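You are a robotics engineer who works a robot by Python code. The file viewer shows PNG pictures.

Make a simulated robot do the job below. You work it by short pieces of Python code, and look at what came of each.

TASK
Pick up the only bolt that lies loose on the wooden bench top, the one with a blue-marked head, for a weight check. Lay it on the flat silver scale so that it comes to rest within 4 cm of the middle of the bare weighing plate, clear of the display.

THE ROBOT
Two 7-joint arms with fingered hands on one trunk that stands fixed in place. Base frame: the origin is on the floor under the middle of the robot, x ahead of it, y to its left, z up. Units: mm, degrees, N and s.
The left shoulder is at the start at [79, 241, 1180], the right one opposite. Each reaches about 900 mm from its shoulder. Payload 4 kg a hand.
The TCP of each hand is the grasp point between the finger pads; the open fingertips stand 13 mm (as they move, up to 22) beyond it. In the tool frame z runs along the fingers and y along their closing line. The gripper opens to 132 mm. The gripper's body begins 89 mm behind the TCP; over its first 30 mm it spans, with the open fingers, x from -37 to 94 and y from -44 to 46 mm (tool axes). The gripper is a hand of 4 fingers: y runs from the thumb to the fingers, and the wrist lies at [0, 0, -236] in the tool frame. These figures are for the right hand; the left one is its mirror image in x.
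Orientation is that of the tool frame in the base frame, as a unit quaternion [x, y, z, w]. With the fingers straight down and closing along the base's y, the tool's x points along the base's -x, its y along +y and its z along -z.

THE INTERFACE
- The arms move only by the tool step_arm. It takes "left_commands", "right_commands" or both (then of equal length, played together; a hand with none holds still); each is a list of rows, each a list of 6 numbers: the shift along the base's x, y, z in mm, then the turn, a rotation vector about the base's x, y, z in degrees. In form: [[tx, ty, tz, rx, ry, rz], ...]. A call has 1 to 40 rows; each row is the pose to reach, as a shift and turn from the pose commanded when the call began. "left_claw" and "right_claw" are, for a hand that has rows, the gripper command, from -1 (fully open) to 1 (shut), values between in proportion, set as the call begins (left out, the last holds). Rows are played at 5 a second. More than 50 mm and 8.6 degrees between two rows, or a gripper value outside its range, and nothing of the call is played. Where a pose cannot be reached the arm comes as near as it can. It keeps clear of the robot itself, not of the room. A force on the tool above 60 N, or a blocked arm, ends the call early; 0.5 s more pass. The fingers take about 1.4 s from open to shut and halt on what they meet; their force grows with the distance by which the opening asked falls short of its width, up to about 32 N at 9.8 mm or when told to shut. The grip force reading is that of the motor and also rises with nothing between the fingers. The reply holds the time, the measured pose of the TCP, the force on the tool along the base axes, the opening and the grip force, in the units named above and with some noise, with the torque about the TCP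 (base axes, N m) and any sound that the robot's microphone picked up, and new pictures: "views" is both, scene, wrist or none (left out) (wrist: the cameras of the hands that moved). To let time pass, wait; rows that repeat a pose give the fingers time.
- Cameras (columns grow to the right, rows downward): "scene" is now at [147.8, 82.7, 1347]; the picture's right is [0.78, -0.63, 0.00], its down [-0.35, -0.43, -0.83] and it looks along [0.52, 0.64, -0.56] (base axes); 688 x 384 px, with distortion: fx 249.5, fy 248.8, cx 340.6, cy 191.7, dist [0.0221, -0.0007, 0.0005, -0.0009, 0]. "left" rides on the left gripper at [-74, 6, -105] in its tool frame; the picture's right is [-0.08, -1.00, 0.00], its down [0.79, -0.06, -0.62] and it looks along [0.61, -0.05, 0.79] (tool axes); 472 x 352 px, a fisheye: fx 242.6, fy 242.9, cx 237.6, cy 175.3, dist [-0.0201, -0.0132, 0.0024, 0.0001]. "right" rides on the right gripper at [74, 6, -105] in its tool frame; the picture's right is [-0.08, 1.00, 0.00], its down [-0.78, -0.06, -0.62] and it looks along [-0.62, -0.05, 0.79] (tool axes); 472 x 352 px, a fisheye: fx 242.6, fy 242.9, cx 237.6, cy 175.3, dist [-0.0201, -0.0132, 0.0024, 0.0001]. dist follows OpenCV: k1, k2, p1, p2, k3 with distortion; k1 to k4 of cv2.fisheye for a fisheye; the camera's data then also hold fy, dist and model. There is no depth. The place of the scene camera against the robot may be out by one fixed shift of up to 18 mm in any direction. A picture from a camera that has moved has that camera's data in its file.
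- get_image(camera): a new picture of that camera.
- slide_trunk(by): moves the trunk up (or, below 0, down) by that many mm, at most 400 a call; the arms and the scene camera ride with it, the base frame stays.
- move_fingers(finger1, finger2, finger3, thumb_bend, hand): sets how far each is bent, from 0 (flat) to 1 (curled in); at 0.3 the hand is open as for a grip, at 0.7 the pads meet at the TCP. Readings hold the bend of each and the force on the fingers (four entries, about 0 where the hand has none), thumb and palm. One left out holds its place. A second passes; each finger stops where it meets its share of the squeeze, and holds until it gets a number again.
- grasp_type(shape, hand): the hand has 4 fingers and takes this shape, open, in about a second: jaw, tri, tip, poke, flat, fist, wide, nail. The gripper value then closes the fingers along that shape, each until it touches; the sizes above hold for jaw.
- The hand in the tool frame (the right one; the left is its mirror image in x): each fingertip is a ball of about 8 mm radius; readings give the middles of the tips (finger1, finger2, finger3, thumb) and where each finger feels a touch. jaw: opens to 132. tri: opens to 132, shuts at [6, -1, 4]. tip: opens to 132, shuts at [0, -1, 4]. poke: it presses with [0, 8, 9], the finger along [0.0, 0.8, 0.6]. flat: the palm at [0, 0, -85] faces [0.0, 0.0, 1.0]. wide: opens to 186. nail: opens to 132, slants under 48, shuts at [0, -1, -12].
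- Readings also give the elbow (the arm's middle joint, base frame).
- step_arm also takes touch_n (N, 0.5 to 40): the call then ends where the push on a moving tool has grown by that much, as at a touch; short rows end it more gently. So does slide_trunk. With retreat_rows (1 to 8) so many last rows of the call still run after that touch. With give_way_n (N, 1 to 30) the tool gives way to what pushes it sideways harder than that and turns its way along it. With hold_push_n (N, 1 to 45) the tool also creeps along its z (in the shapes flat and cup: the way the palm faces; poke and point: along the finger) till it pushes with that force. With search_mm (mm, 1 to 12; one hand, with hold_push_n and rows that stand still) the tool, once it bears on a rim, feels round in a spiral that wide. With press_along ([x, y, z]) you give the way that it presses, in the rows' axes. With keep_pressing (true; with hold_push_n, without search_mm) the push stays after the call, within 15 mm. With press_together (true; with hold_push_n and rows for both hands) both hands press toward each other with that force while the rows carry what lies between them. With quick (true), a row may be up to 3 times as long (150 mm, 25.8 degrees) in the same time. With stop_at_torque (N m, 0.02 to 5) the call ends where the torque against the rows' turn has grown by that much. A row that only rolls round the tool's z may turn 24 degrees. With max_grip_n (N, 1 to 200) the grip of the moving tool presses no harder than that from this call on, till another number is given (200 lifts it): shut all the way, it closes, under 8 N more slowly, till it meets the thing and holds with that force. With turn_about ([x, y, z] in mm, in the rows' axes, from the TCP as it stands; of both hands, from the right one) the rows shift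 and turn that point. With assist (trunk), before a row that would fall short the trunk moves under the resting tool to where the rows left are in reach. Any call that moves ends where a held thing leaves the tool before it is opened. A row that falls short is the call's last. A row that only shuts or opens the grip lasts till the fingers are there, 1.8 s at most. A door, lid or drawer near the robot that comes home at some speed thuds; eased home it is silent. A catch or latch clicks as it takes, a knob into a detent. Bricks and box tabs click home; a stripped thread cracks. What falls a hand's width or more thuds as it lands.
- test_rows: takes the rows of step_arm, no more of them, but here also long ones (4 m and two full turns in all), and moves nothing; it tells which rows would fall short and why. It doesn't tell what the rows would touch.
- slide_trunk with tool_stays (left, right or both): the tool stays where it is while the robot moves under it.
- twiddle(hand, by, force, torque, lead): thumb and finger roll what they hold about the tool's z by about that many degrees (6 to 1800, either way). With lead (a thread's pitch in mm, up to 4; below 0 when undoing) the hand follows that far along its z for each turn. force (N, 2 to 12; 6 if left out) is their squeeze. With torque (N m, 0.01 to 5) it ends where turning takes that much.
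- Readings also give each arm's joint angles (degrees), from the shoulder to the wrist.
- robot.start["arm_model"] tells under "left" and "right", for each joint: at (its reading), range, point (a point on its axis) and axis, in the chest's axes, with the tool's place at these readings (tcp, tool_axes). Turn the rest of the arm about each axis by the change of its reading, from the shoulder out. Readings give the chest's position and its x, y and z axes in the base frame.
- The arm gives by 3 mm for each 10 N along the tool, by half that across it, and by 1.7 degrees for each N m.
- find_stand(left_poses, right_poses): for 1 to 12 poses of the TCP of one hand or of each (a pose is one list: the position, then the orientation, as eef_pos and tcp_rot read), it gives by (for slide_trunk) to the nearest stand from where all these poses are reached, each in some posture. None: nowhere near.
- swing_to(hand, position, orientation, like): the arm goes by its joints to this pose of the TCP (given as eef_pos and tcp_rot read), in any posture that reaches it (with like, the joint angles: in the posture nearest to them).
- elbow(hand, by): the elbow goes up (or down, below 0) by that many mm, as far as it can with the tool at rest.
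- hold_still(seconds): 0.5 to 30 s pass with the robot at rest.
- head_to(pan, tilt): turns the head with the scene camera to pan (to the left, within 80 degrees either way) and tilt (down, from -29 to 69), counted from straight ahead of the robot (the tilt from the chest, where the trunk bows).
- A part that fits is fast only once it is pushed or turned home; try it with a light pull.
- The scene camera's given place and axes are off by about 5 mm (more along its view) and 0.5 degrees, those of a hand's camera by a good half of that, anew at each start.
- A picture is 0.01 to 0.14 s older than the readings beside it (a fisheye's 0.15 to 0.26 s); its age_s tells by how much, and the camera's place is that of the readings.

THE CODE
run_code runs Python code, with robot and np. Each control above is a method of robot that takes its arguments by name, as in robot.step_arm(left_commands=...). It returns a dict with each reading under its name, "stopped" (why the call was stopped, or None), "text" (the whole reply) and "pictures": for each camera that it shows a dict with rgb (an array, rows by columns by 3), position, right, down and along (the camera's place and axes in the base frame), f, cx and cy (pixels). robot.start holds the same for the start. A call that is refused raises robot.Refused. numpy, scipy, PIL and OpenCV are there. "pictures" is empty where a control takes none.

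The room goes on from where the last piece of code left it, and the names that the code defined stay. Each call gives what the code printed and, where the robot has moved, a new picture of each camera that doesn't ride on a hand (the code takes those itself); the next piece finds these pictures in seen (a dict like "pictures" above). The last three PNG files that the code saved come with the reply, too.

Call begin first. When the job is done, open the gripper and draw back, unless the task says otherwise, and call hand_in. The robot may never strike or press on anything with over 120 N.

Request:
begin()

```text
The code runs in /workdir/runs/start0.
clock: 0.0
left_eef_pos: [296.8, 430.6, 1102.2]
left_tcp_rot: [0.0, 1.0, 0.0, 0.0]
left_contact_force: [-0.3, 0.0, 0.3]
left_torque: [-0.01, -0.02, -0.03]
left_gripper_width: 131.8
left_grip_force: 0.1
left_shape: jaw
left_bend: [0.3, 0.3, 0.3, 0.3]
left_finger forces: [0.1, 0.0, 0.0, 0.1, 0.0, 0.1]
left_fingertips: [[-23.9, 74.2, 4.8], [0.3, 74.3, 4.2], [22.9, 73.9, 5.3], [-0.7, -76.1, 3.8]]
left_joint angles: [169.6, -15.2, -55.6, 131.0, 27.6, -55.0, 19.4]
left_elbow: [192.8, 177.2, 1498.0]
right_eef_pos: [453.9, 81.0, 1140.9]
right_tcp_rot: [0.0, 1.0, 0.0, 0.0]
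right_contact_force: [-0.5, 1.3, -0.1]
right_torque: [-0.01, -0.02, 0.01]
right_gripper_width: 132.0
right_grip_force: 0.1
right_shape: jaw
right_bend: [0.3, 0.3, 0.3, 0.3]
right_finger forces: [0.0, 0.0, 0.1, 0.0, 0.0, 0.0]
right_fingertips: [[23.3, 74.4, 5.2], [-0.2, 74.1, 5.4], [-23.5, 74.5, 5.6], [-0.4, -75.7, 3.9]]
right_joint angles: [152.4, -6.5, 54.2, 83.9, -24.8, -71.7, -31.1]
right_elbow: [283.1, -180.1, 1449.1]
trunk travel left (down, up): [-193.0, 158.0]
chest position: [57.8, -0.2, 1181.4]
chest axes: [[0.9939, 0.0, -0.1103], [0.0, 1.0, 0.0], [0.1103, 0.0, 0.9939]]
head pan, tilt: [50.9, 33.9]
at 0 s; pictures: scene
```

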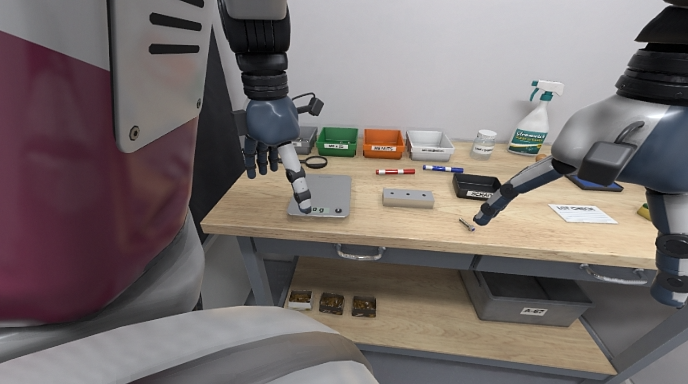

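```python
import cv2, json
from PIL import Image
print(robot.start.keys())
def save(p,name,scale=2):
    im=Image.fromarray(p['rgb']); im=im.resize((im.width*scale,im.height*scale),Image.LANCZOS); im.save(name)
P={}
for c in ['scene','left','right']:
    r=robot.get_image(camera=c)
    p=r['pictures'][c]; P[c]=p
    print(c,{k:v for k,v in p.items() if k!='rgb'})
    save(p,c+'.png',2)
print(robot.start['arm_model'])
```

```text
dict_keys(['stopped', 'text', 'clock', 'left_eef_pos', 'left_tcp_rot', 'left_contact_force', 'left_torque', 'left_gripper_width', 'left_grip_force', 'left_shape', 'left_bend', 'left_finger forces', 'left_fingertips', 'left_joint angles', 'left_elbow', 'right_eef_pos', 'right_tcp_rot', 'right_contact_force', 'right_torque', 'right_gripper_width', 'right_grip_force', 'right_shape', 'right_bend', 'right_finger forces', 'right_fingertips', 'right_joint angles', 'right_elbow', 'trunk travel left (down, up)', 'chest position', 'chest axes', 'head pan, tilt', 'pictures', 'arm_model'])
scene {'position': array([ 147.8,   82.7, 1347. ]), 'right': array([ 0.7761, -0.6307,  0.    ]), 'down': array([-0.3521, -0.4333, -0.8296]), 'along': array([ 0.5232,  0.6439, -0.5583]), 'f': 249.5, 'cx': 340.6, 'cy': 191.7, 'fy': 248.8, 'dist': array([ 0.0221, -0.0007,  0.0005, -0.0009,  0.    ]), 'model': 'radial', 'age_s': 0.039}
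left {'position': array([ 371.7,  436.7, 1208.1]), 'right': array([ 7.67e-02, -9.97e-01, -7.00e-04]), 'down': array([-0.7852, -0.0608,  0.6163]), 'along': array([-0.6146, -0.0467, -0.7875]), 'f': 242.6, 'cx': 237.6, 'cy': 175.3, 'fy': 242.9, 'dist': array([-0.0201, -0.0132,  0.0024,  0.0001]), 'model': 'fisheye', 'age_s': 0.256}
right {'position': array([ 380.1,   86.5, 1246.1]), 'right': array([7.860e-02, 9.969e-01, 5.000e-04]), 'down': array([ 0.7841, -0.0621,  0.6175]), 'along': array([ 0.6156, -0.0481, -0.7866]), 'f': 242.6, 'cx': 237.6, 'cy': 175.3, 'fy': 242.9, 'dist': array([-0.0201, -0.0132,  0.0024,  0.0001]), 'model': 'fisheye', 'age_s': 0.207}
{'left': {'at': [169.6, -15.17, -55.61, 131.03, 27.59, -54.99, 19.4], 'range': [[-66.0, 170.0], [-23.0, 147.0], [-147.0, 147.0], [2.0, 144.0], [-164.0, 164.0], [-115.0, 115.0], [-172.0, 172.0]], 'point': [[20.0, 170.2, 0.0], [20.0, 241.2, 0.0], [38.0, 214.3, 97.7], [97.9, 175.6, 329.2], [147.7, 263.8, 298.4], [219.6, 430.3, 182.1], [225.7, 430.3, 127.4]], 'axis': [[0.0, -1.0, 0.0], [-0.9836, 0.0, 0.1806], [-0.1743, 0.2616, -0.9493], [-0.7849, 0.5452, 0.2944], [-0.3341, -0.7725, 0.54], [0.9373, -0.3324, 0.1043], [-0.1107, -0.0002, 0.9939]], 'slides': [False, False, False, False, False, False, False], 'tcp': [245.8, 430.3, -52.8], 'tool_axes': [[-0.9939, 0.0003, -0.1107], [0.0002, 1.0, 0.0002], [0.1107, 0.0002, -0.9939]]}, 'right': {'at': [152.36, -6.53, 54.19, 83.87, -24.78, -71.73, -31.1], 'range': [[-66.0, 170.0], [-23.0, 147.0], [-147.0, 147.0], [2.0, 144.0], [-164.0, 164.0], [-115.0, 115.0], [-172.0, 172.0]], 'point': [[20.0, -170.2, 0.0], [20.0, -241.2, 0.0], [67.5, -229.5, 90.6], [192.6, -177.6, 291.3], [258.0, -94.4, 293.0], [370.4, 80.8, 237.6], [376.5, 80.8, 183.0]], 'axis': [[0.0, -1.0, 0.0], [0.8859, 0.0, -0.4639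], [0.4608, 0.1138, 0.8802], [-0.7493, 0.5814, 0.3172], [0.5221, 0.8132, -0.2572], [0.8511, -0.5165, 0.0947], [0.1107, 0.0001, -0.9939]], 'slides': [False, False, False, False, False, False, False], 'tcp': [396.6, 80.8, 2.7], 'tool_axes': [[-0.9939, -0.0001, -0.1107], [-0.0001, 1.0, 0.0001], [0.1107, 0.0001, -0.9939]]}}
at 0 s; pictures: scene.png, left.png, right.png
```

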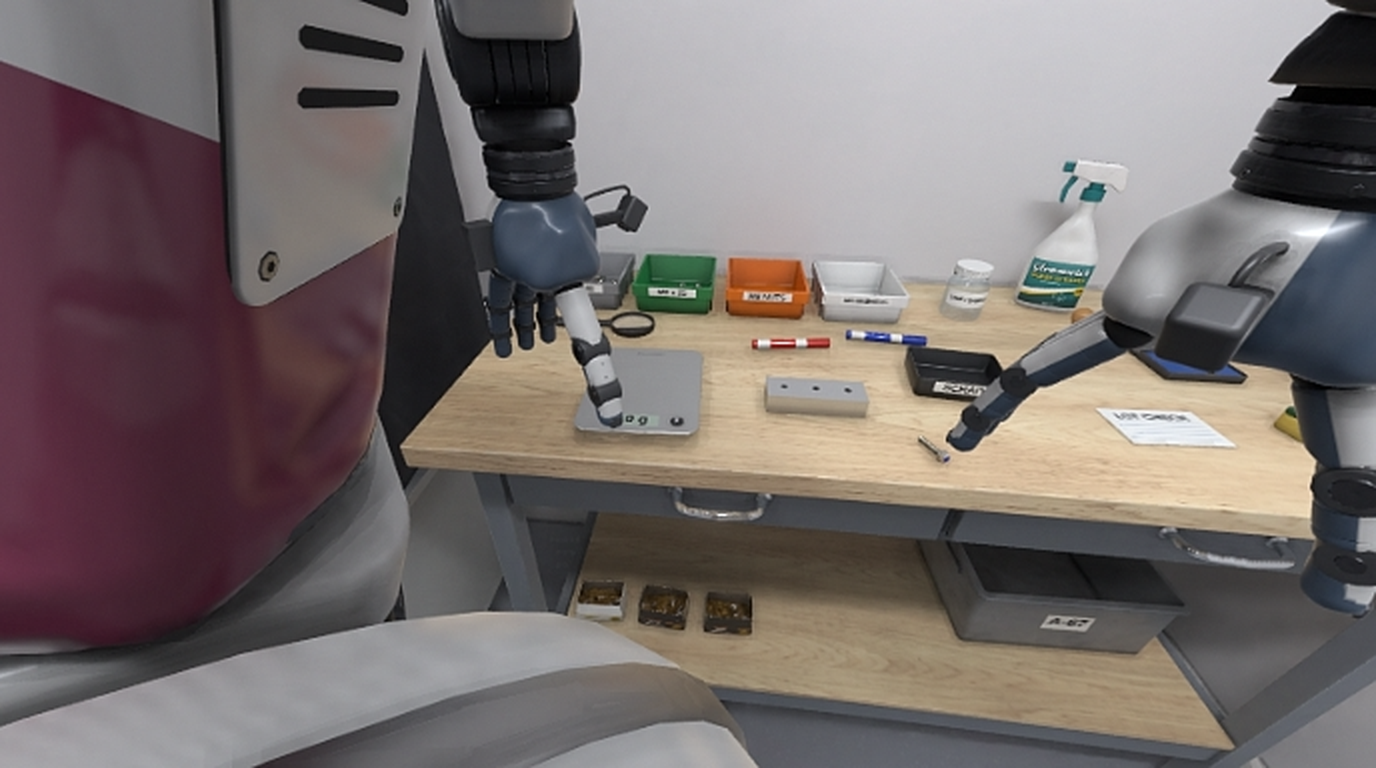

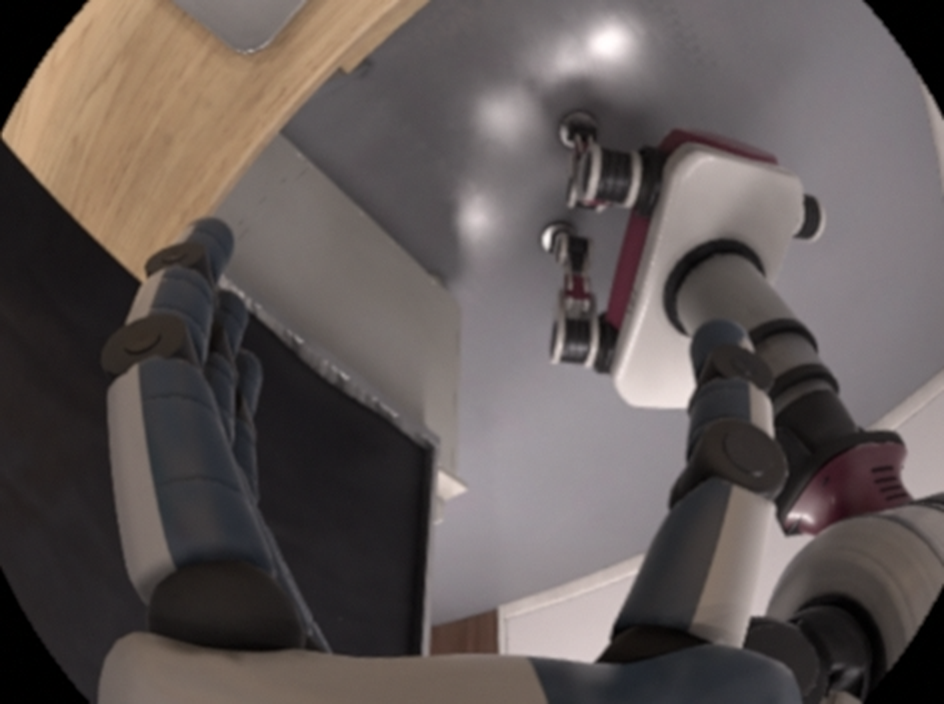

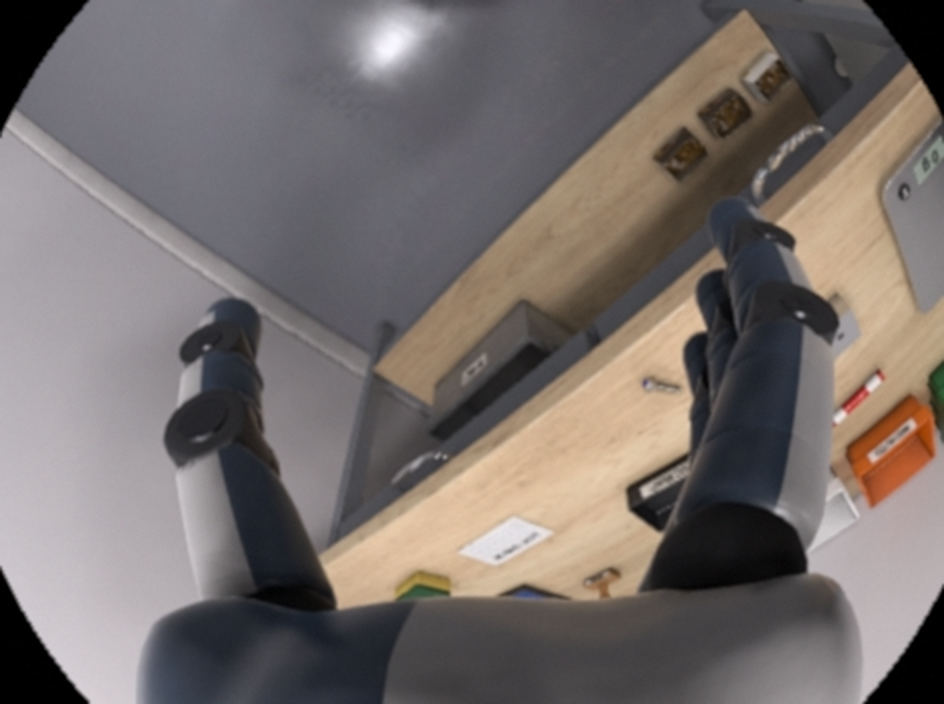

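```python
from scipy.spatial.transform import Rotation as Rot
def ray(p,u,v):
    K=np.array([[p['f'],0,p['cx']],[0,p['fy'],p['cy']],[0,0,1.]])
    pt=np.array([[[u,v]]],float)
    if p['model']=='fisheye':
        xd=(u-p['cx'])/p['f']; yd=(v-p['cy'])/p['fy']; td=np.hypot(xd,yd); k=p['dist']; t=td
        for i in range(30):
            f=t*(1+k[0]*t**2+k[1]*t**4+k[2]*t**6+k[3]*t**8)-td
            df=1+3*k[0]*t**2+5*k[1]*t**4+7*k[2]*t**6+9*k[3]*t**8
            t-=f/df
        s=np.sin(t)/max(td,1e-9)
        d=xd*s*p['right']+yd*s*p['down']+np.cos(t)*p['along']
    else:
        x,y=cv2.undistortPoints(pt,K,np.array(p['dist']))[0,0]
        d=x*p['right']+y*p['down']+p['along']
    return np.array(p['position'],float),d/np.linalg.norm(d)
def proj(p,X):
    d=np.array(X,float)-p['position']; c=np.array([d@p['right'],d@p['down'],d@p['along']])
    if p['model']=='fisheye':
        r=np.hypot(c[0],c[1]); t=np.arctan2(r,c[2]); k=p['dist']
        td=t*(1+k[0]*t**2+k[1]*t**4+k[2]*t**6+k[3]*t**8)
        return np.array([p['cx']+p['f']*td*c[0]/r,p['cy']+p['fy']*td*c[1]/r])
    K=np.array([[p['f'],0,p['cx']],[0,p['fy'],p['cy']],[0,0,1.]])
    return cv2.projectPoints(c[None],np.zeros(3),np.zeros(3),K,np.array(p['dist']))[0][0,0]
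def onz(p,u,v,z):
    o,d=ray(p,u,v); return o+d*(z-o[2])/d[2]
def tri(*rs):
    A=np.zeros((3,3));b=np.zeros(3)
    for o,d in rs:
        M=np.eye(3)-np.outer(d,d);A+=M;b+=M@o
    X=np.linalg.solve(A,b)
    return X,[np.linalg.norm(np.cross(X-o,d)) for o,d in rs]
def crop(p,u,v,w,h,name,s=8):
    im=Image.fromarray(p['rgb']).crop((u,v,u+w,v+h)).resize((w*s,h*s),Image.BICUBIC); im.save(name)
np.set_printoptions(precision=1,suppress=True)
S=P['scene'];R=P['right'];L=P['left']
print('bolt',tri(ray(S,466.5,224.3),ray(R,330.3,192.5)))
print('button',tri(ray(S,338,210.3),ray(R,452,95)))
print('scale corner',tri(ray(S,288,215),ray(L,126,24)))
crop(S,270,150,240,100,'a.png',6)
crop(R,290,150,90,80,'b.png',8)
```

```text
bolt (array([693.4, 247.3, 922.9]), [np.float64(7.3406715661863515), np.float64(7.340671566186323)])
button (array([479.5, 500.4, 917.6]), [np.float64(7.583173445487823), np.float64(7.583173445487877)])
scale corner (array([365. , 568.7, 926.1]), [np.float64(1.3140856682665176), np.float64(1.3140856682665518)])
at 0 s; pictures: a.png, b.png
```

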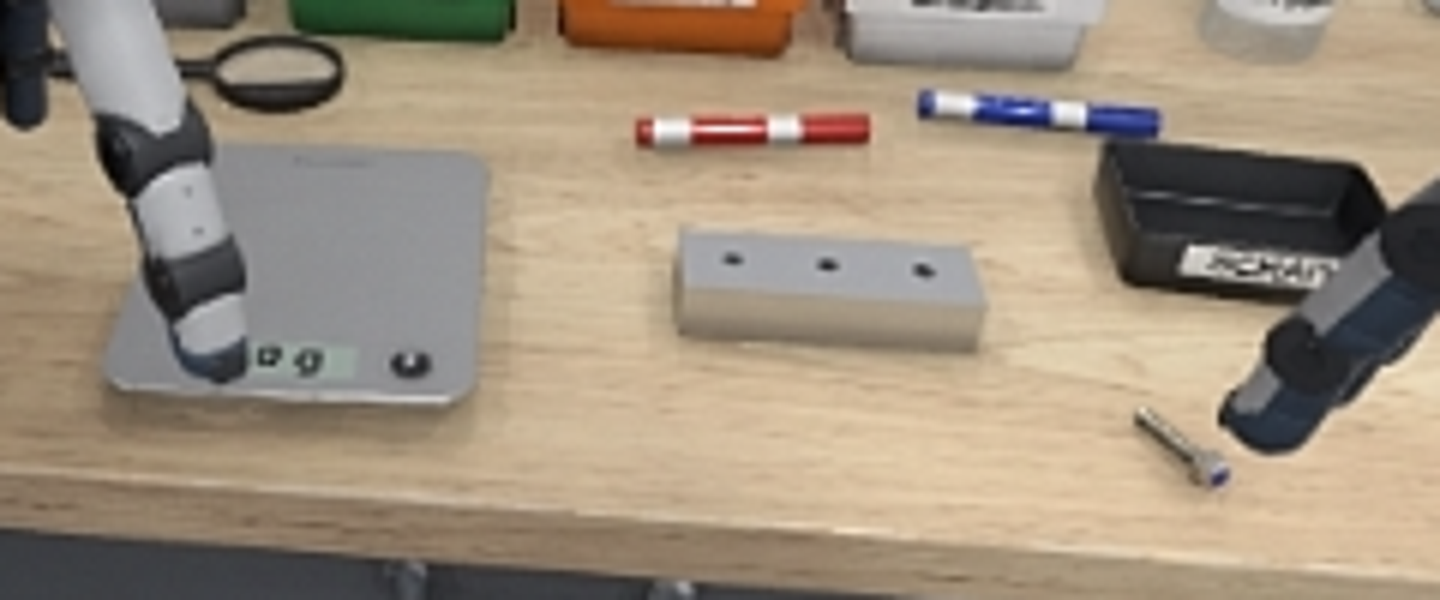

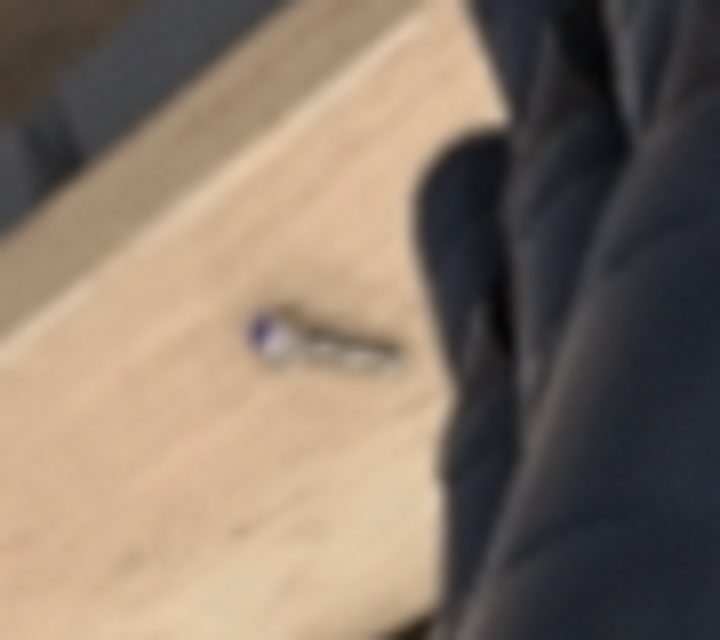

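```python
for z in (900,920):
    print('z',z)
    print(' scene head',onz(S,270+1212/6-.5,150+472/6-.5,z),'tip',onz(S,270+1140/6-.5,150+412/6-.5,z))
    print(' right head',onz(R,290+270/8-.5,150+335/8-.5,z),'tip',onz(R,290+400/8-.5,150+358/8-.5,z))
    for n,(u,v) in dict(FL=(95,390),FR=(475,405),BR=(492,153),BL=(185,143),disp=(290,362),btn=(410,362)).items():
        print(' ',n,onz(S,270+u/6-.5,150+v/6-.5,z))
    for n,(u,v) in dict(blockL=(678,335),blockR=(980,352),trayL=(1120,283),edge1=(0,475),edge2=(1440,575)).items():
        print(' ',n,onz(S,270+u/6-.5,150+v/6-.5,z))
def quat(yaw):  # fingers down, turned by yaw about base z from the start pose
    return (Rot.from_euler('z',yaw,degrees=True)*Rot.from_quat([0,1,0,0])).as_quat()
for yaw in (-135,-110,-90,-70,-45,0,45,70,90,110,180):
    try:
        r=robot.find_stand(left_poses=[[700,250,915]+list(quat(yaw)),[700,250,1020]+list(quat(yaw))])
        print(yaw,r['text'])
    except robot.Refused as e: print(yaw,e)
```

```text
z 900
 scene head [725.1 248.3 900. ] tip [738.9 289.4 900. ]
 right head [705.5 233.9 900. ] tip [717.6 272.6 900. ]
  FL [373.  606.9 900. ]
  FR [504.3 485.8 900. ]
  BR [664.3 656.7 900. ]
  BL [529.1 781.9 900. ]
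  disp [456.1 566.6 900. ]
  btn [501.  530.1 900. ]
  blockL [617.4 463.5 900. ]
  blockR [721.1 361.7 900. ]
  trayL [828.  350.4 900. ]
  edge1 [312.3 580.7 900. ]
  edge2 [736.8 160.8 900. ]
z 920
 scene head [699.3 240.9 920. ] tip [712.5 280.1 920. ]
 right head [686.7 225.4 920. ] tip [698.1 261.8 920. ]
  FL [362.9 583.5 920. ]
  FR [488.3 467.7 920. ]
  BR [641.2 631.  920. ]
  BL [512.1 750.6 920. ]
  disp [442.3 545.  920. ]
  btn [485.2 510.1 920. ]
  blockL [596.4 446.4 920. ]
  blockR [695.5 349.3 920. ]
  trayL [797.5 338.4 920. ]
  edge1 [304.9 558.4 920. ]
  edge2 [710.4 157.3 920. ]
-135 by: -100.0
-110 by: -100.0
-90 by: -100.0
-70 by: -100.0
-45 by: -100.0
0 by: -100.0
45 by: -100.0
70 by: -100.0
90 by: -100.0
110 by: -100.0
180 by: -100.0
at 0 s; pictures: scene
```

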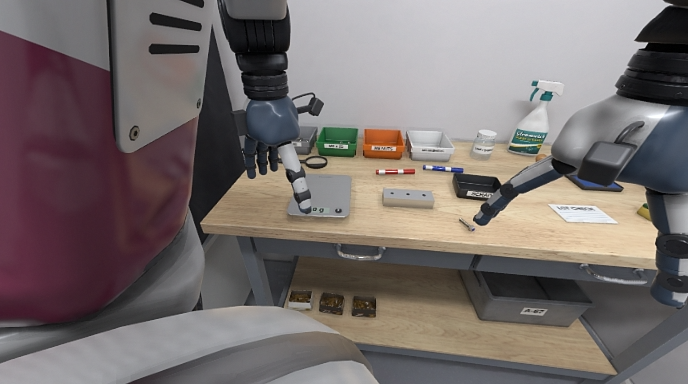

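```python
state={}
def upd(r):
    state.update({k:v for k,v in r.items() if k not in('pictures',)}); return r
upd(robot.start)
def show(r,h='left'):
    print('stopped',r['stopped'],'| clock',r['clock'])
    for k in ('eef_pos','tcp_rot','contact_force','gripper_width','grip_force','finger forces','fingertips','joint angles','elbow'):
        print(' ',k,r.get(h+'_'+k))
def rows_to(h,pos,q=None,step=30,dstep=6):
    p0=np.array(state[h+'_eef_pos']); R0=Rot.from_quat(state[h+'_tcp_rot'])
    d=np.array(pos,float)-p0
    rv=np.zeros(3) if q is None else (Rot.from_quat(q)*R0.inv()).as_rotvec(degrees=True)
    n=int(max(1,np.ceil(np.linalg.norm(d)/step),np.ceil(np.linalg.norm(rv)/dstep)))
    return [list(map(float,np.r_[d,rv]*(i+1)/n)) for i in range(n)]
def go(h,pos,q=None,step=30,dstep=6,**kw):
    rows=rows_to(h,pos,q,step,dstep)
    return upd(robot.step_arm(**{h+'_commands':rows},**kw))
rows=rows_to('right',[380,-260,1140])
print(robot.test_rows(right_commands=rows)['text'])
r=go('right',[380,-260,1140]); show(r,'right')
print(r['text'])
```

```text
every row is in reach
right fingertips at the last pose, as now bent (base frame): [[356.0, -186.0, 1135.0], [379.0, -186.0, 1135.0], [402.0, -186.0, 1135.0], [379.0, -335.0, 1136.0]]
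stopped None | clock 2.9
  eef_pos [380.4, -261.2, 1139.8]
  tcp_rot [0.0, 1.0, 0.002, 0.001]
  contact_force [-0.6, 0.7, -0.1]
  gripper_width 132.0
  grip_force 0.0
  finger forces [0.0, 0.0, 0.0, 0.0, 0.0, 0.0]
  fingertips [[23.3, 74.4, 5.2], [-0.2, 74.1, 5.4], [-23.5, 74.5, 5.6], [-0.4, -75.7, 3.9]]
  joint angles [154.7, 58.6, 60.0, 124.9, -54.9, -92.5, -30.8]
  elbow [198.2, -522.9, 1341.7]
clock: 2.9
left_eef_pos: [296.8, 430.8, 1102.0]
left_tcp_rot: [0.0, 1.0, 0.0, 0.0]
left_contact_force: [0.6, 0.2, -0.3]
left_torque: [-0.02, -0.01, -0.03]
left_gripper_width: 131.8
left_grip_force: 0.0
left_shape: jaw
left_bend: [0.3, 0.3, 0.3, 0.3]
left_finger forces: [0.1, 0.0, 0.1, 0.1, 0.0, 0.1]
left_fingertips: [[-23.9, 74.2, 4.8], [0.3, 74.3, 4.2], [22.9, 73.9, 5.3], [-0.7, -76.1, 3.8]]
left_joint angles: [169.4, -15.1, -55.5, 131.0, 27.7, -54.9, 19.4]
left_elbow: [193.9, 176.1, 1497.6]
right_eef_pos: [380.4, -261.2, 1139.8]
right_tcp_rot: [0.0, 1.0, 0.002, 0.001]
right_contact_force: [-0.6, 0.7, -0.1]
right_torque: [-0.02, -0.01, 0.0]
right_gripper_width: 132.0
right_grip_force: 0.0
right_shape: jaw
right_bend: [0.3, 0.3, 0.3, 0.3]
right_finger forces: [0.0, 0.0, 0.0, 0.0, 0.0, 0.0]
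right_fingertips: [[23.3, 74.4, 5.2], [-0.2, 74.1, 5.4], [-23.5, 74.5, 5.6], [-0.4, -75.7, 3.9]]
right_joint angles: [154.7, 58.6, 60.0, 124.9, -54.9, -92.5, -30.8]
right_elbow: [198.2, -522.9, 1341.7]
right joints allow a turn about the tool's z of: [210.0, -150.0]
trunk travel left (down, up): [-193.0, 158.0]
chest position: [58.0, -0.1, 1182.6]
chest axes: [[0.9941, 0.0, -0.1089], [0.0, 1.0, -0.0003], [0.1089, 0.0003, 0.9941]]
head pan, tilt: [50.9, 33.9]
at 3 s; pictures: scene
```

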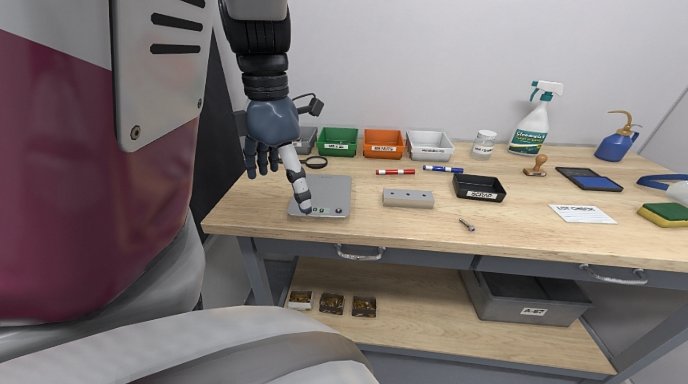

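```python
for yaw in (-108,72):
  for pos in ([480,580,1100],[640,280,1100]):
    rows=rows_to('left',pos,quat(yaw))
    print(yaw,pos,len(rows),robot.test_rows(left_commands=rows)['text'])
for yaw in (-108,72):
    r=robot.find_stand(left_poses=[[700,250,905]+list(quat(yaw)),[700,250,1020]+list(quat(yaw)),[510,630,915]+list(quat(yaw)),[510,630,1020]+list(quat(yaw))])
    print(r['text'])
```

```text
-108 [480, 580, 1100] 18 every row is in reach
left fingertips at the last pose, as now bent (base frame): [[544.0, 535.0, 1095.0], [551.0, 557.0, 1095.0], [558.0, 578.0, 1095.0], [408.0, 603.0, 1096.0]]
-108 [640, 280, 1100] 18 every row is in reach
left fingertips at the last pose, as now bent (base frame): [[704.0, 235.0, 1095.0], [711.0, 257.0, 1095.0], [718.0, 278.0, 1095.0], [568.0, 303.0, 1096.0]]
72 [480, 580, 1100] 12 every row is in reach
left fingertips at the last pose, as now bent (base frame): [[417.0, 624.0, 1095.0], [410.0, 602.0, 1095.0], [403.0, 581.0, 1095.0], [553.0, 556.0, 1096.0]]
72 [640, 280, 1100] 13 every row is in reach
left fingertips at the last pose, as now bent (base frame): [[577.0, 324.0, 1095.0], [570.0, 302.0, 1095.0], [563.0, 281.0, 1095.0], [713.0, 256.0, 1096.0]]
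by: -100.0
by: -100.0
at 3 s; pictures: scene
```

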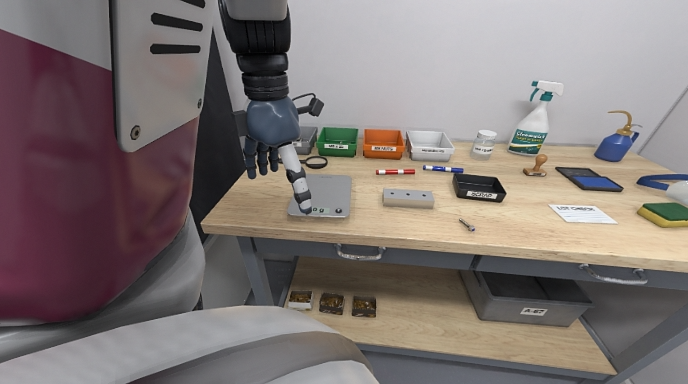

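```python
def pic(c):
    return robot.get_image(camera=c)['pictures'][c]
r=go('left',[480,540,1100],quat(-108)); show(r); print([l for l in r['text'].split('\n') if 'allow' in l])
robot.hold_still(seconds=0.5)
L1=pic('left'); save(L1,'left.png')
```

```text
stopped None | clock 7.0
  eef_pos [479.8, 538.9, 1100.1]
  tcp_rot [0.809, 0.587, -0.003, -0.001]
  contact_force [0.0, 0.3, 0.0]
  gripper_width 131.8
  grip_force 0.0
  finger forces [0.0, 0.0, 0.0, 0.1, 0.0, 0.0]
  fingertips [[-23.9, 74.2, 4.8], [0.3, 74.3, 4.2], [22.9, 73.9, 5.3], [-0.7, -76.1, 3.8]]
  joint angles [154.6, 11.5, -40.6, 85.7, 13.5, -63.9, -64.5]
  elbow [269.0, 325.8, 1449.5]
["left joints allow a turn about the tool's z of: [140.0, -270.0]"]
at 7 s; pictures: scene, left.png
```

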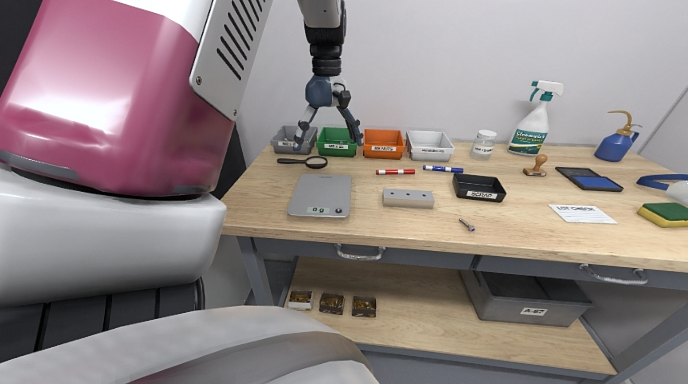

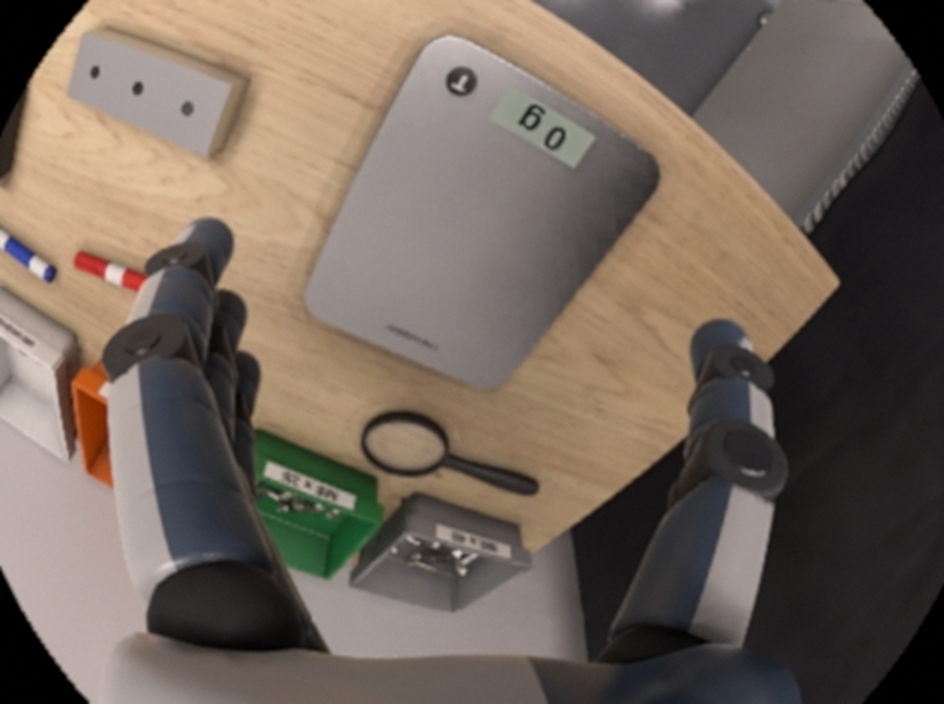

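```python
r=go('left',[600,470,1080],quat(-108)); show(r)
robot.hold_still(seconds=0.5)
L2=pic('left'); save(L2,'left2.png')
r=upd(robot.slide_trunk(by=-100,tool_stays='left')); print(r['text'])
```

```text
stopped None | clock 8.9
  eef_pos [600.6, 471.7, 1080.0]
  tcp_rot [0.809, 0.588, 0.001, 0.0]
  contact_force [-0.5, -0.2, -0.1]
  gripper_width 131.8
  grip_force 0.1
  finger forces [0.0, 0.1, 0.0, 0.0, 0.0, 0.1]
  fingertips [[-23.9, 74.2, 4.8], [0.3, 74.3, 4.2], [22.9, 73.9, 5.3], [-0.7, -76.1, 3.8]]
  joint angles [139.8, 7.6, -32.4, 66.2, 19.3, -70.6, -52.7]
  elbow [340.3, 298.3, 1393.2]
clock: 11.6
left_eef_pos: [601.2, 471.0, 1081.4]
left_tcp_rot: [0.808, 0.589, 0.005, 0.001]
left_contact_force: [-0.4, -0.2, -0.3]
left_torque: [-0.02, -0.03, -0.05]
left_gripper_width: 131.8
left_grip_force: 0.1
left_shape: jaw
left_bend: [0.3, 0.3, 0.3, 0.3]
left_finger forces: [0.0, 0.0, 0.0, 0.1, 0.0, 0.0]
left_fingertips: [[-23.9, 74.2, 4.8], [0.3, 74.3, 4.2], [22.9, 73.9, 5.3], [-0.7, -76.1, 3.8]]
left_joint angles: [170.2, 3.0, -38.9, 74.3, 17.8, -78.3, -57.0]
left_elbow: [344.7, 274.3, 1352.3]
right_eef_pos: [379.7, -260.7, 1041.0]
right_tcp_rot: [0.0, 1.0, -0.002, 0.001]
right_contact_force: [-0.2, 0.5, 0.3]
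right_torque: [-0.02, 0.05, -0.01]
right_gripper_width: 132.0
right_grip_force: 0.0
right_shape: jaw
right_bend: [0.3, 0.3, 0.3, 0.3]
right_finger forces: [0.0, 0.0, 0.0, 0.0, 0.1, 0.0]
right_fingertips: [[23.3, 74.4, 5.2], [-0.2, 74.1, 5.4], [-23.5, 74.5, 5.6], [-0.4, -75.7, 3.9]]
right_joint angles: [170.9, 65.1, 70.3, 134.9, -49.2, -98.1, -21.5]
right_elbow: [240.3, -539.9, 1212.8]
trunk travel left (down, up): [-93.0, 258.0]
chest position: [127.4, -0.1, 1080.9]
chest axes: [[0.927, 0.0, -0.3751], [0.0, 1.0, 0.0], [0.3751, 0.0, 0.927]]
head pan, tilt: [50.9, 33.9]
at 12 s; pictures: scene, left2.png
```

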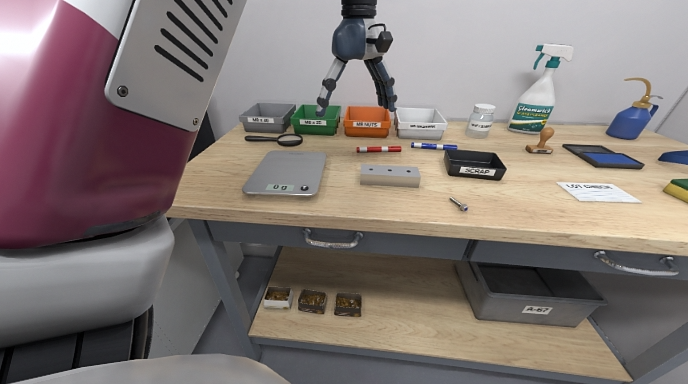

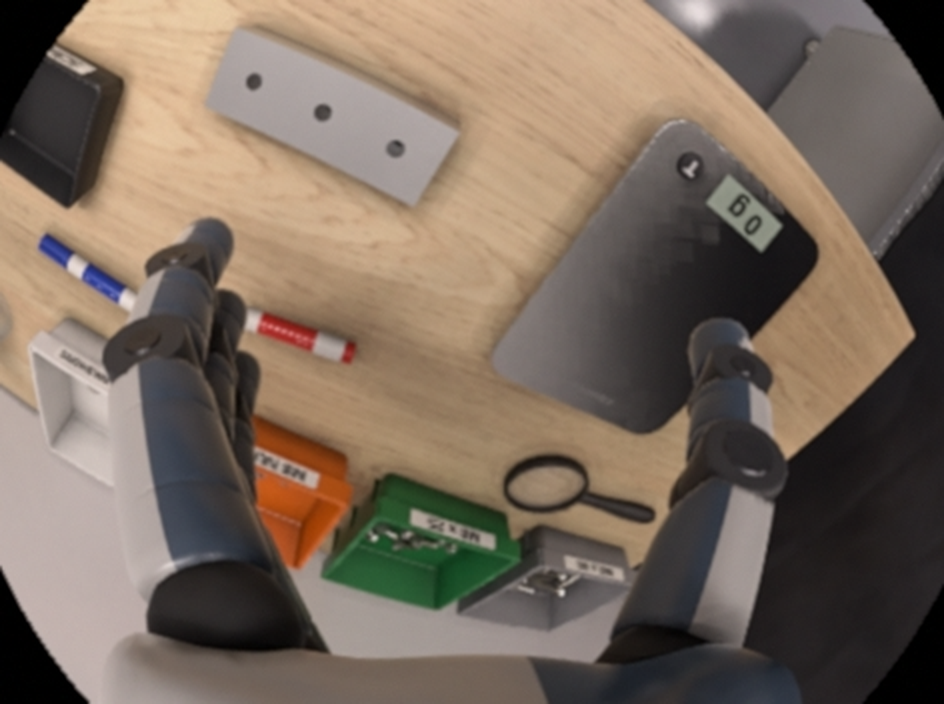

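```python
def h2(u,v): return (u/2-.25,v/2-.25)
feat=dict(btn=((460,81),(690,166)),d1=((510,86),(728,175)),d2=((595,138),(783,224)),d3=((575,168),(763,253)),d4=((490,117),(706,202)),
 hole1=((95,72),(254,81)),hole3=((187,108),(396,148)),corner=((840,283),(915,335)),logo=((412,338),(594,396)),cBR=((307,305),(493,363)),cBL=((490,388),(648,432)))
for n,(a,b) in feat.items(): print(n,tri(ray(L1,*h2(*a)),ray(L2,*h2(*b))))
r=go('left',[640,280,1060],quat(-108)); show(r)
robot.hold_still(seconds=0.5)
L3=pic('left'); save(L3,'left3.png')
r=go('left',[730,200,1040],quat(-108)); show(r)
robot.hold_still(seconds=0.5)
L4=pic('left'); save(L4,'left4.png')
```

```text
btn (array([478.2, 494.4, 923. ]), [np.float64(0.1996334062101001), np.float64(0.1996334062100639)])
d1 (array([451.2, 503.9, 920.9]), [np.float64(0.067872356534455), np.float64(0.06787235653460451)])
d2 (array([407.1, 543.7, 921.6]), [np.float64(0.9157664353238919), np.float64(0.9157664353238845)])
d3 (array([423.4, 561.4, 923.9]), [np.float64(0.526064883428699), np.float64(0.5260648834285245)])
d4 (array([466.8, 520.5, 919.9]), [np.float64(0.38883095657457994), np.float64(0.38883095657489725)])
hole1 (array([702.5, 386.8, 936.1]), [np.float64(0.3129762704624684), np.float64(0.3129762704623599)])
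hole3 (array([639.7, 449.5, 935.9]), [np.float64(0.18198987384216705), np.float64(0.1819898738421074)])
corner (array([178.4, 702.5, 900.7]), [np.float64(0.24805585824898135), np.float64(0.24805585824913737)])
logo (array([555.3, 658. , 927.8]), [np.float64(0.2798338062141773), np.float64(0.27983380621406834)])
cBR (array([623.7, 614.9, 921.3]), [np.float64(0.16164064695486485), np.float64(0.16164064695473937)])
cBL (array([511. , 721.4, 922.2]), [np.float64(1.4901396219751362), np.float64(1.4901396219749545)])
stopped None | clock 13.5
  eef_pos [638.5, 281.0, 1058.3]
  tcp_rot [0.811, 0.585, -0.003, 0.001]
  contact_force [-0.1, 0.5, 0.0]
  gripper_width 131.8
  grip_force 0.0
  finger forces [0.0, 0.0, 0.0, 0.1, 0.0, 0.0]
  fingertips [[-23.9, 74.2, 4.8], [0.3, 74.3, 4.2], [22.9, 73.9, 5.3], [-0.7, -76.1, 3.8]]
  joint angles [169.0, -15.8, -28.7, 80.7, 28.3, -77.1, -43.4]
  elbow [346.2, 162.9, 1340.5]
stopped None | clock 15.5
  eef_pos [730.7, 200.3, 1041.0]
  tcp_rot [0.808, 0.589, 0.001, -0.003]
  contact_force [-0.2, 0.3, 0.3]
  gripper_width 131.8
  grip_force 0.0
  finger forces [0.0, 0.0, 0.1, 0.2, 0.0, 0.1]
  fingertips [[-23.9, 74.2, 4.8], [0.3, 74.3, 4.2], [22.9, 73.9, 5.3], [-0.7, -76.1, 3.8]]
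  joint angles [152.9, -15.4, -25.3, 51.2, 28.3, -85.8, -26.7]
  elbow [414.0, 163.1, 1274.5]
at 16 s; pictures: scene, left3.png, left4.png
```

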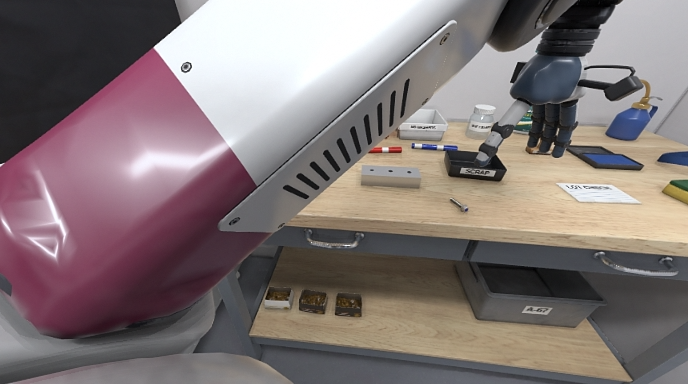

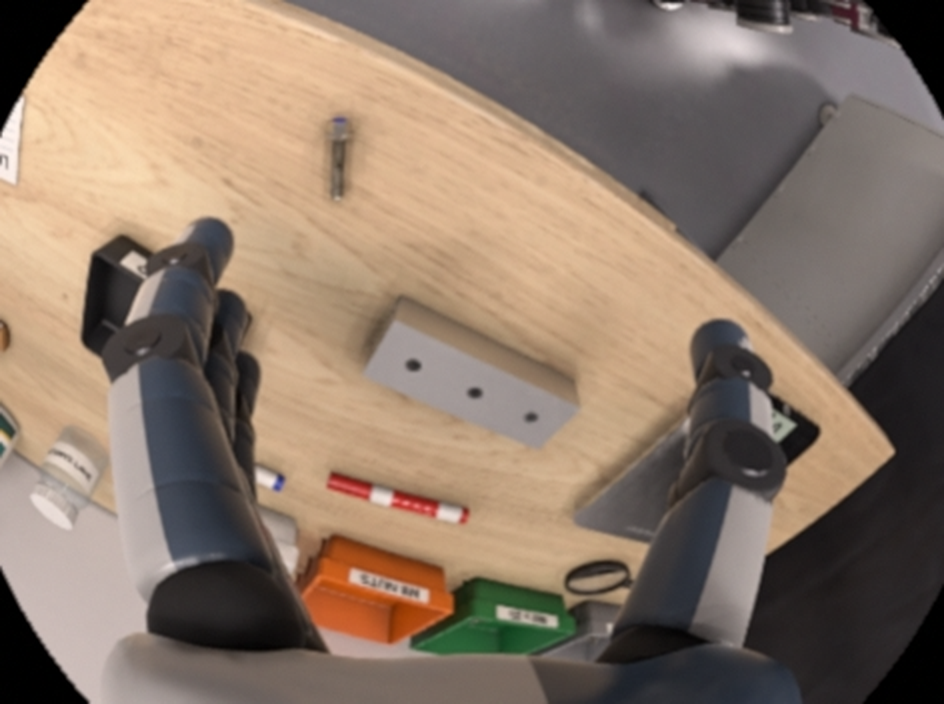

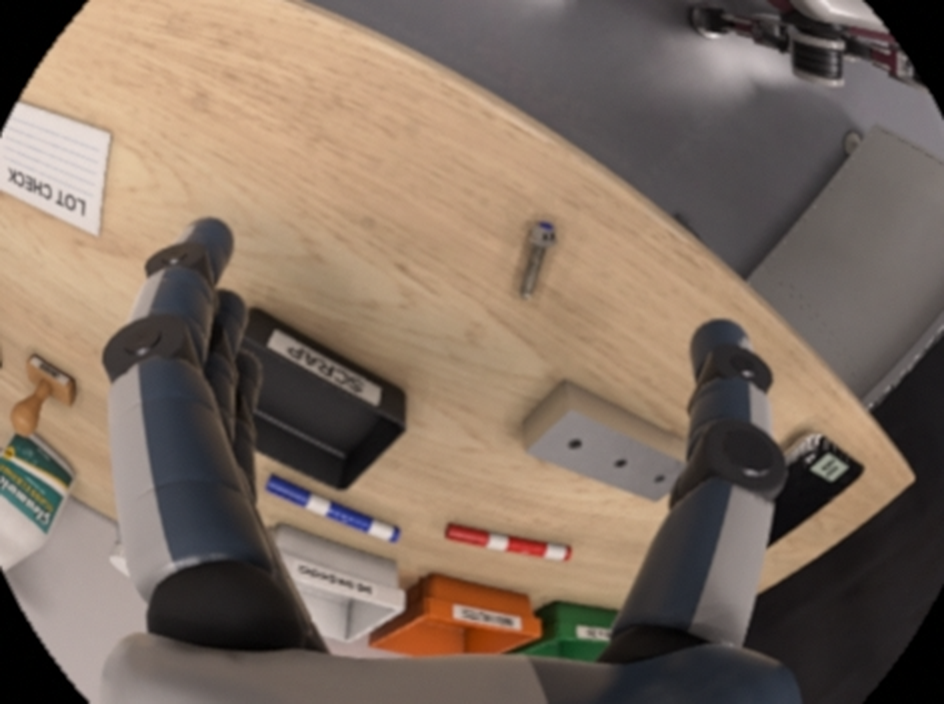

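```python
crop(L3,140,50,60,60,'a.png',12); crop(L4,240,100,60,60,'b.png',12)
for n,(a,b) in dict(blue=((340,121),(546,226)),head=((340,130),(543,236)),tip=((337,198),(526,296)),hole1=((413,365),(575,443)),hole3=((531,417),(661,478)),corner=((895,452),(915,479))).items(): print(n,tri(ray(L3,*h2(*a)),ray(L4,*h2(*b))))
```

```text
blue (array([700.5, 234. , 914.2]), [np.float64(0.5977745794151774), np.float64(0.5977745794151137)])
head (array([702.7, 239.1, 913.8]), [np.float64(1.1187448718143824), np.float64(1.1187448718145259)])
tip (array([718.6, 276.3, 911.1]), [np.float64(0.7122018597237435), np.float64(0.7122018597238253)])
hole1 (array([704.8, 384.2, 934.7]), [np.float64(0.3271327184520979), np.float64(0.3271327184519056)])
hole3 (array([641.2, 444.7, 937. ]), [np.float64(0.08945399507607242), np.float64(0.08945399507579327)])
corner (array([184.1, 698.1, 903.6]), [np.float64(0.7212666003316154), np.float64(0.7212666003315772)])
at 16 s; pictures: a.png, b.png
```

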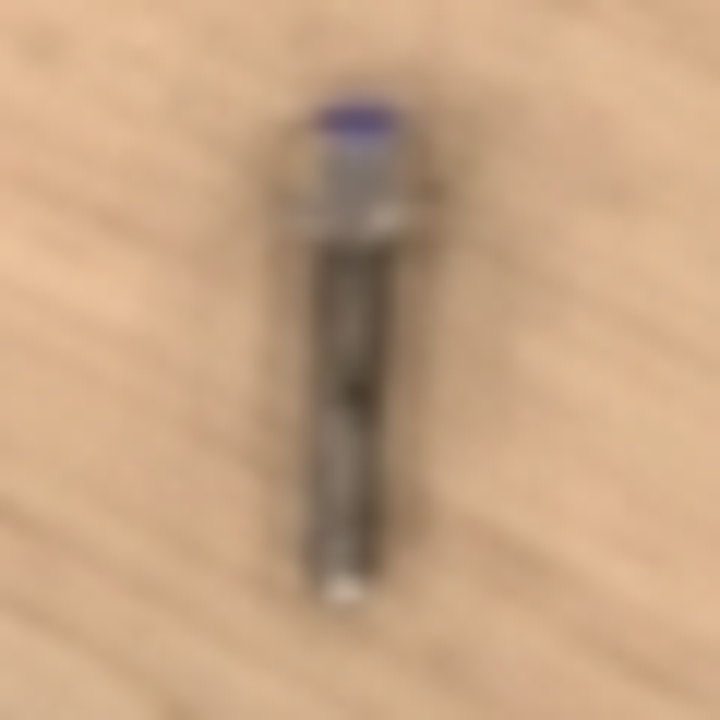

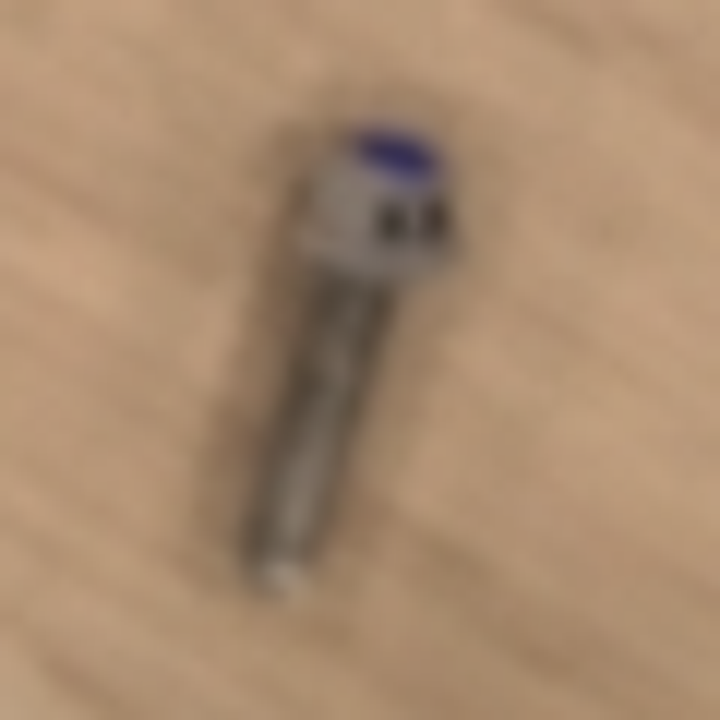

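```python
r=go('left',[708,252,1000],quat(-113)); 
r=upd(robot.grasp_type(shape='nail',hand='left')); show(r)
Z=[[0,0,0,0,0,0]]
for c in (0.3,0.62):
    r=upd(robot.step_arm(left_commands=Z*5,left_claw=c)); print(c); show(r)
L5=pic('left'); save(L5,'left.png')
```

```text
stopped None | clock 17.8
  eef_pos [707.7, 250.1, 1000.8]
  tcp_rot [0.834, 0.551, 0.002, 0.004]
  contact_force [0.2, 0.1, -0.1]
  gripper_width 131.8
  grip_force 0.1
  finger forces [0.0, 0.1, 0.0, 0.0, 0.0, 0.0]
  fingertips [[-23.4, 101.0, -10.9], [0.3, 74.3, 4.2], [23.2, 100.8, -11.1], [0.5, -76.2, 2.3]]
  joint angles [156.7, -13.0, -23.8, 66.9, 26.9, -74.3, -39.5]
  elbow [400.7, 176.7, 1294.4]
0.3
stopped None | clock 20.8
  eef_pos [707.7, 250.1, 1000.8]
  tcp_rot [0.834, 0.551, 0.002, 0.004]
  contact_force [-0.4, 0.1, -0.3]
  gripper_width 48.0
  grip_force 0.3
  finger forces [0.1, 0.0, 0.0, 0.0, 0.1, 0.1]
  fingertips [[-22.7, 100.6, -10.2], [0.5, 30.9, -11.0], [23.2, 100.8, -10.1], [0.0, -33.2, -11.6]]
  joint angles [156.7, -13.0, -23.8, 66.9, 26.9, -74.3, -39.5]
  elbow [400.7, 176.7, 1294.4]
0.62
stopped None | clock 22.8
  eef_pos [707.7, 250.1, 1000.8]
  tcp_rot [0.834, 0.552, 0.002, 0.004]
  contact_force [-0.3, 0.8, -0.3]
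  gripper_width 25.4
  grip_force 0.0
  finger forces [0.0, 0.0, 0.1, 0.0, 0.0, 0.1]
  fingertips [[-23.0, 102.0, -12.2], [-0.7, 19.4, -10.7], [22.9, 99.9, -9.1], [0.2, -22.4, -11.4]]
  joint angles [156.7, -13.0, -23.8, 66.9, 26.9, -74.3, -39.5]
  elbow [400.7, 176.7, 1294.4]
at 23 s; pictures: scene, left.png
```

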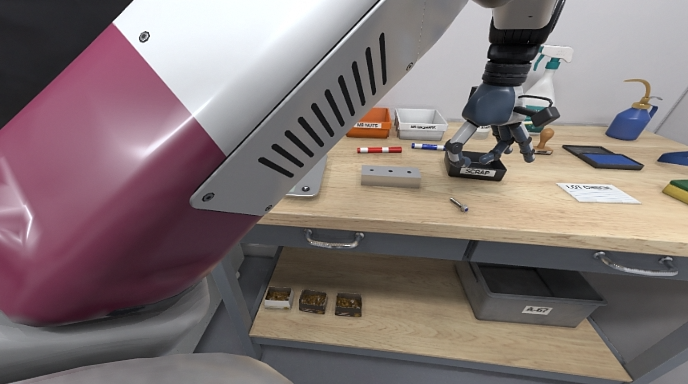

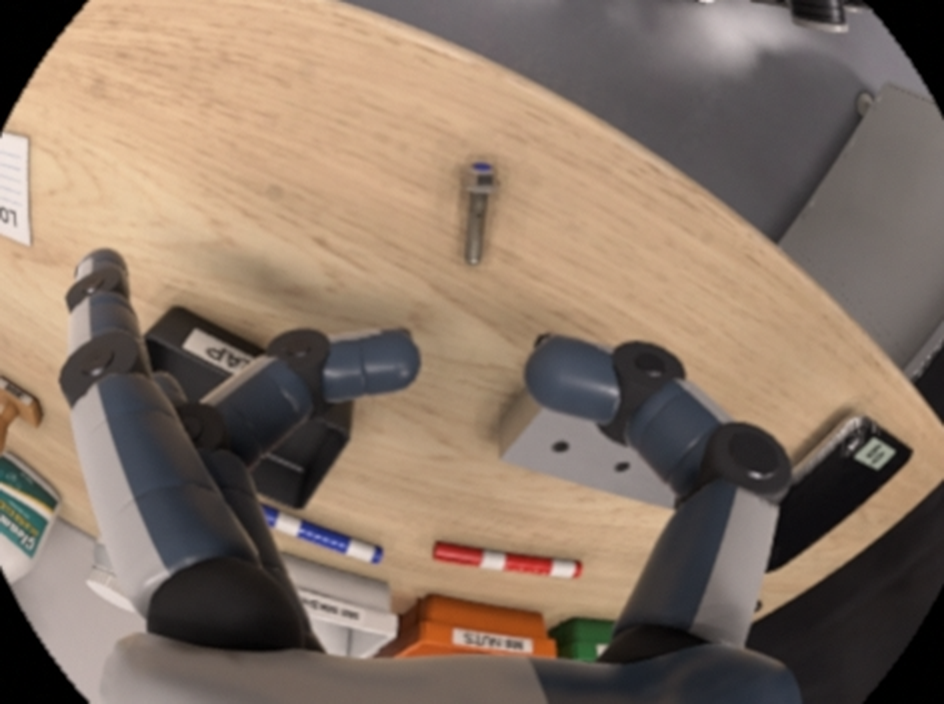

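```python
from PIL import ImageDraw
def tool2base(x,h='left'):
    return np.array(state[h+'_eef_pos'])+Rot.from_quat(state[h+'_tcp_rot']).apply(x)
def overlay(p,pts,name,box=(160,60,160,160),s=6):
    u,v,w,h=box
    im=Image.fromarray(p['rgb']).crop((u,v,u+w,v+h)).resize((w*s,h*s),Image.BICUBIC); d=ImageDraw.Draw(im)
    for X in pts:
        a=(proj(p,X)+.5-[u,v])*s; d.ellipse([a[0]-4,a[1]-4,a[0]+4,a[1]+4],fill='red')
    im.save(name)
overlay(L5,[tool2base(state['left_fingertips'][i]) for i in (1,3)]+[[700.5,234,912],[718.6,276.3,909]],'a.png')
r=go('left',[708,252,945],quat(-113),step=15,touch_n=5); show(r)
r=upd(robot.hold_still(seconds=0.6))
L6=pic('left'); 
overlay(L6,[tool2base(state['left_fingertips'][i]) for i in (1,3)]+[[700.5,234,912],[718.6,276.3,909]],'b.png')
```

```text
stopped None | clock 25.6
  eef_pos [709.2, 253.1, 943.8]
  tcp_rot [0.834, 0.552, 0.0, -0.001]
  contact_force [-0.5, 0.3, -0.1]
  gripper_width 25.4
  grip_force 0.0
  finger forces [0.0, 0.0, 0.0, 0.0, 0.1, 0.1]
  fingertips [[-23.0, 102.0, -12.2], [-0.7, 19.4, -10.7], [22.9, 99.9, -9.1], [0.2, -22.4, -11.4]]
  joint angles [153.0, -12.9, -22.4, 70.4, 27.1, -67.5, -40.2]
  elbow [418.6, 173.4, 1276.8]
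at 26 s; pictures: scene, a.png, b.png
```

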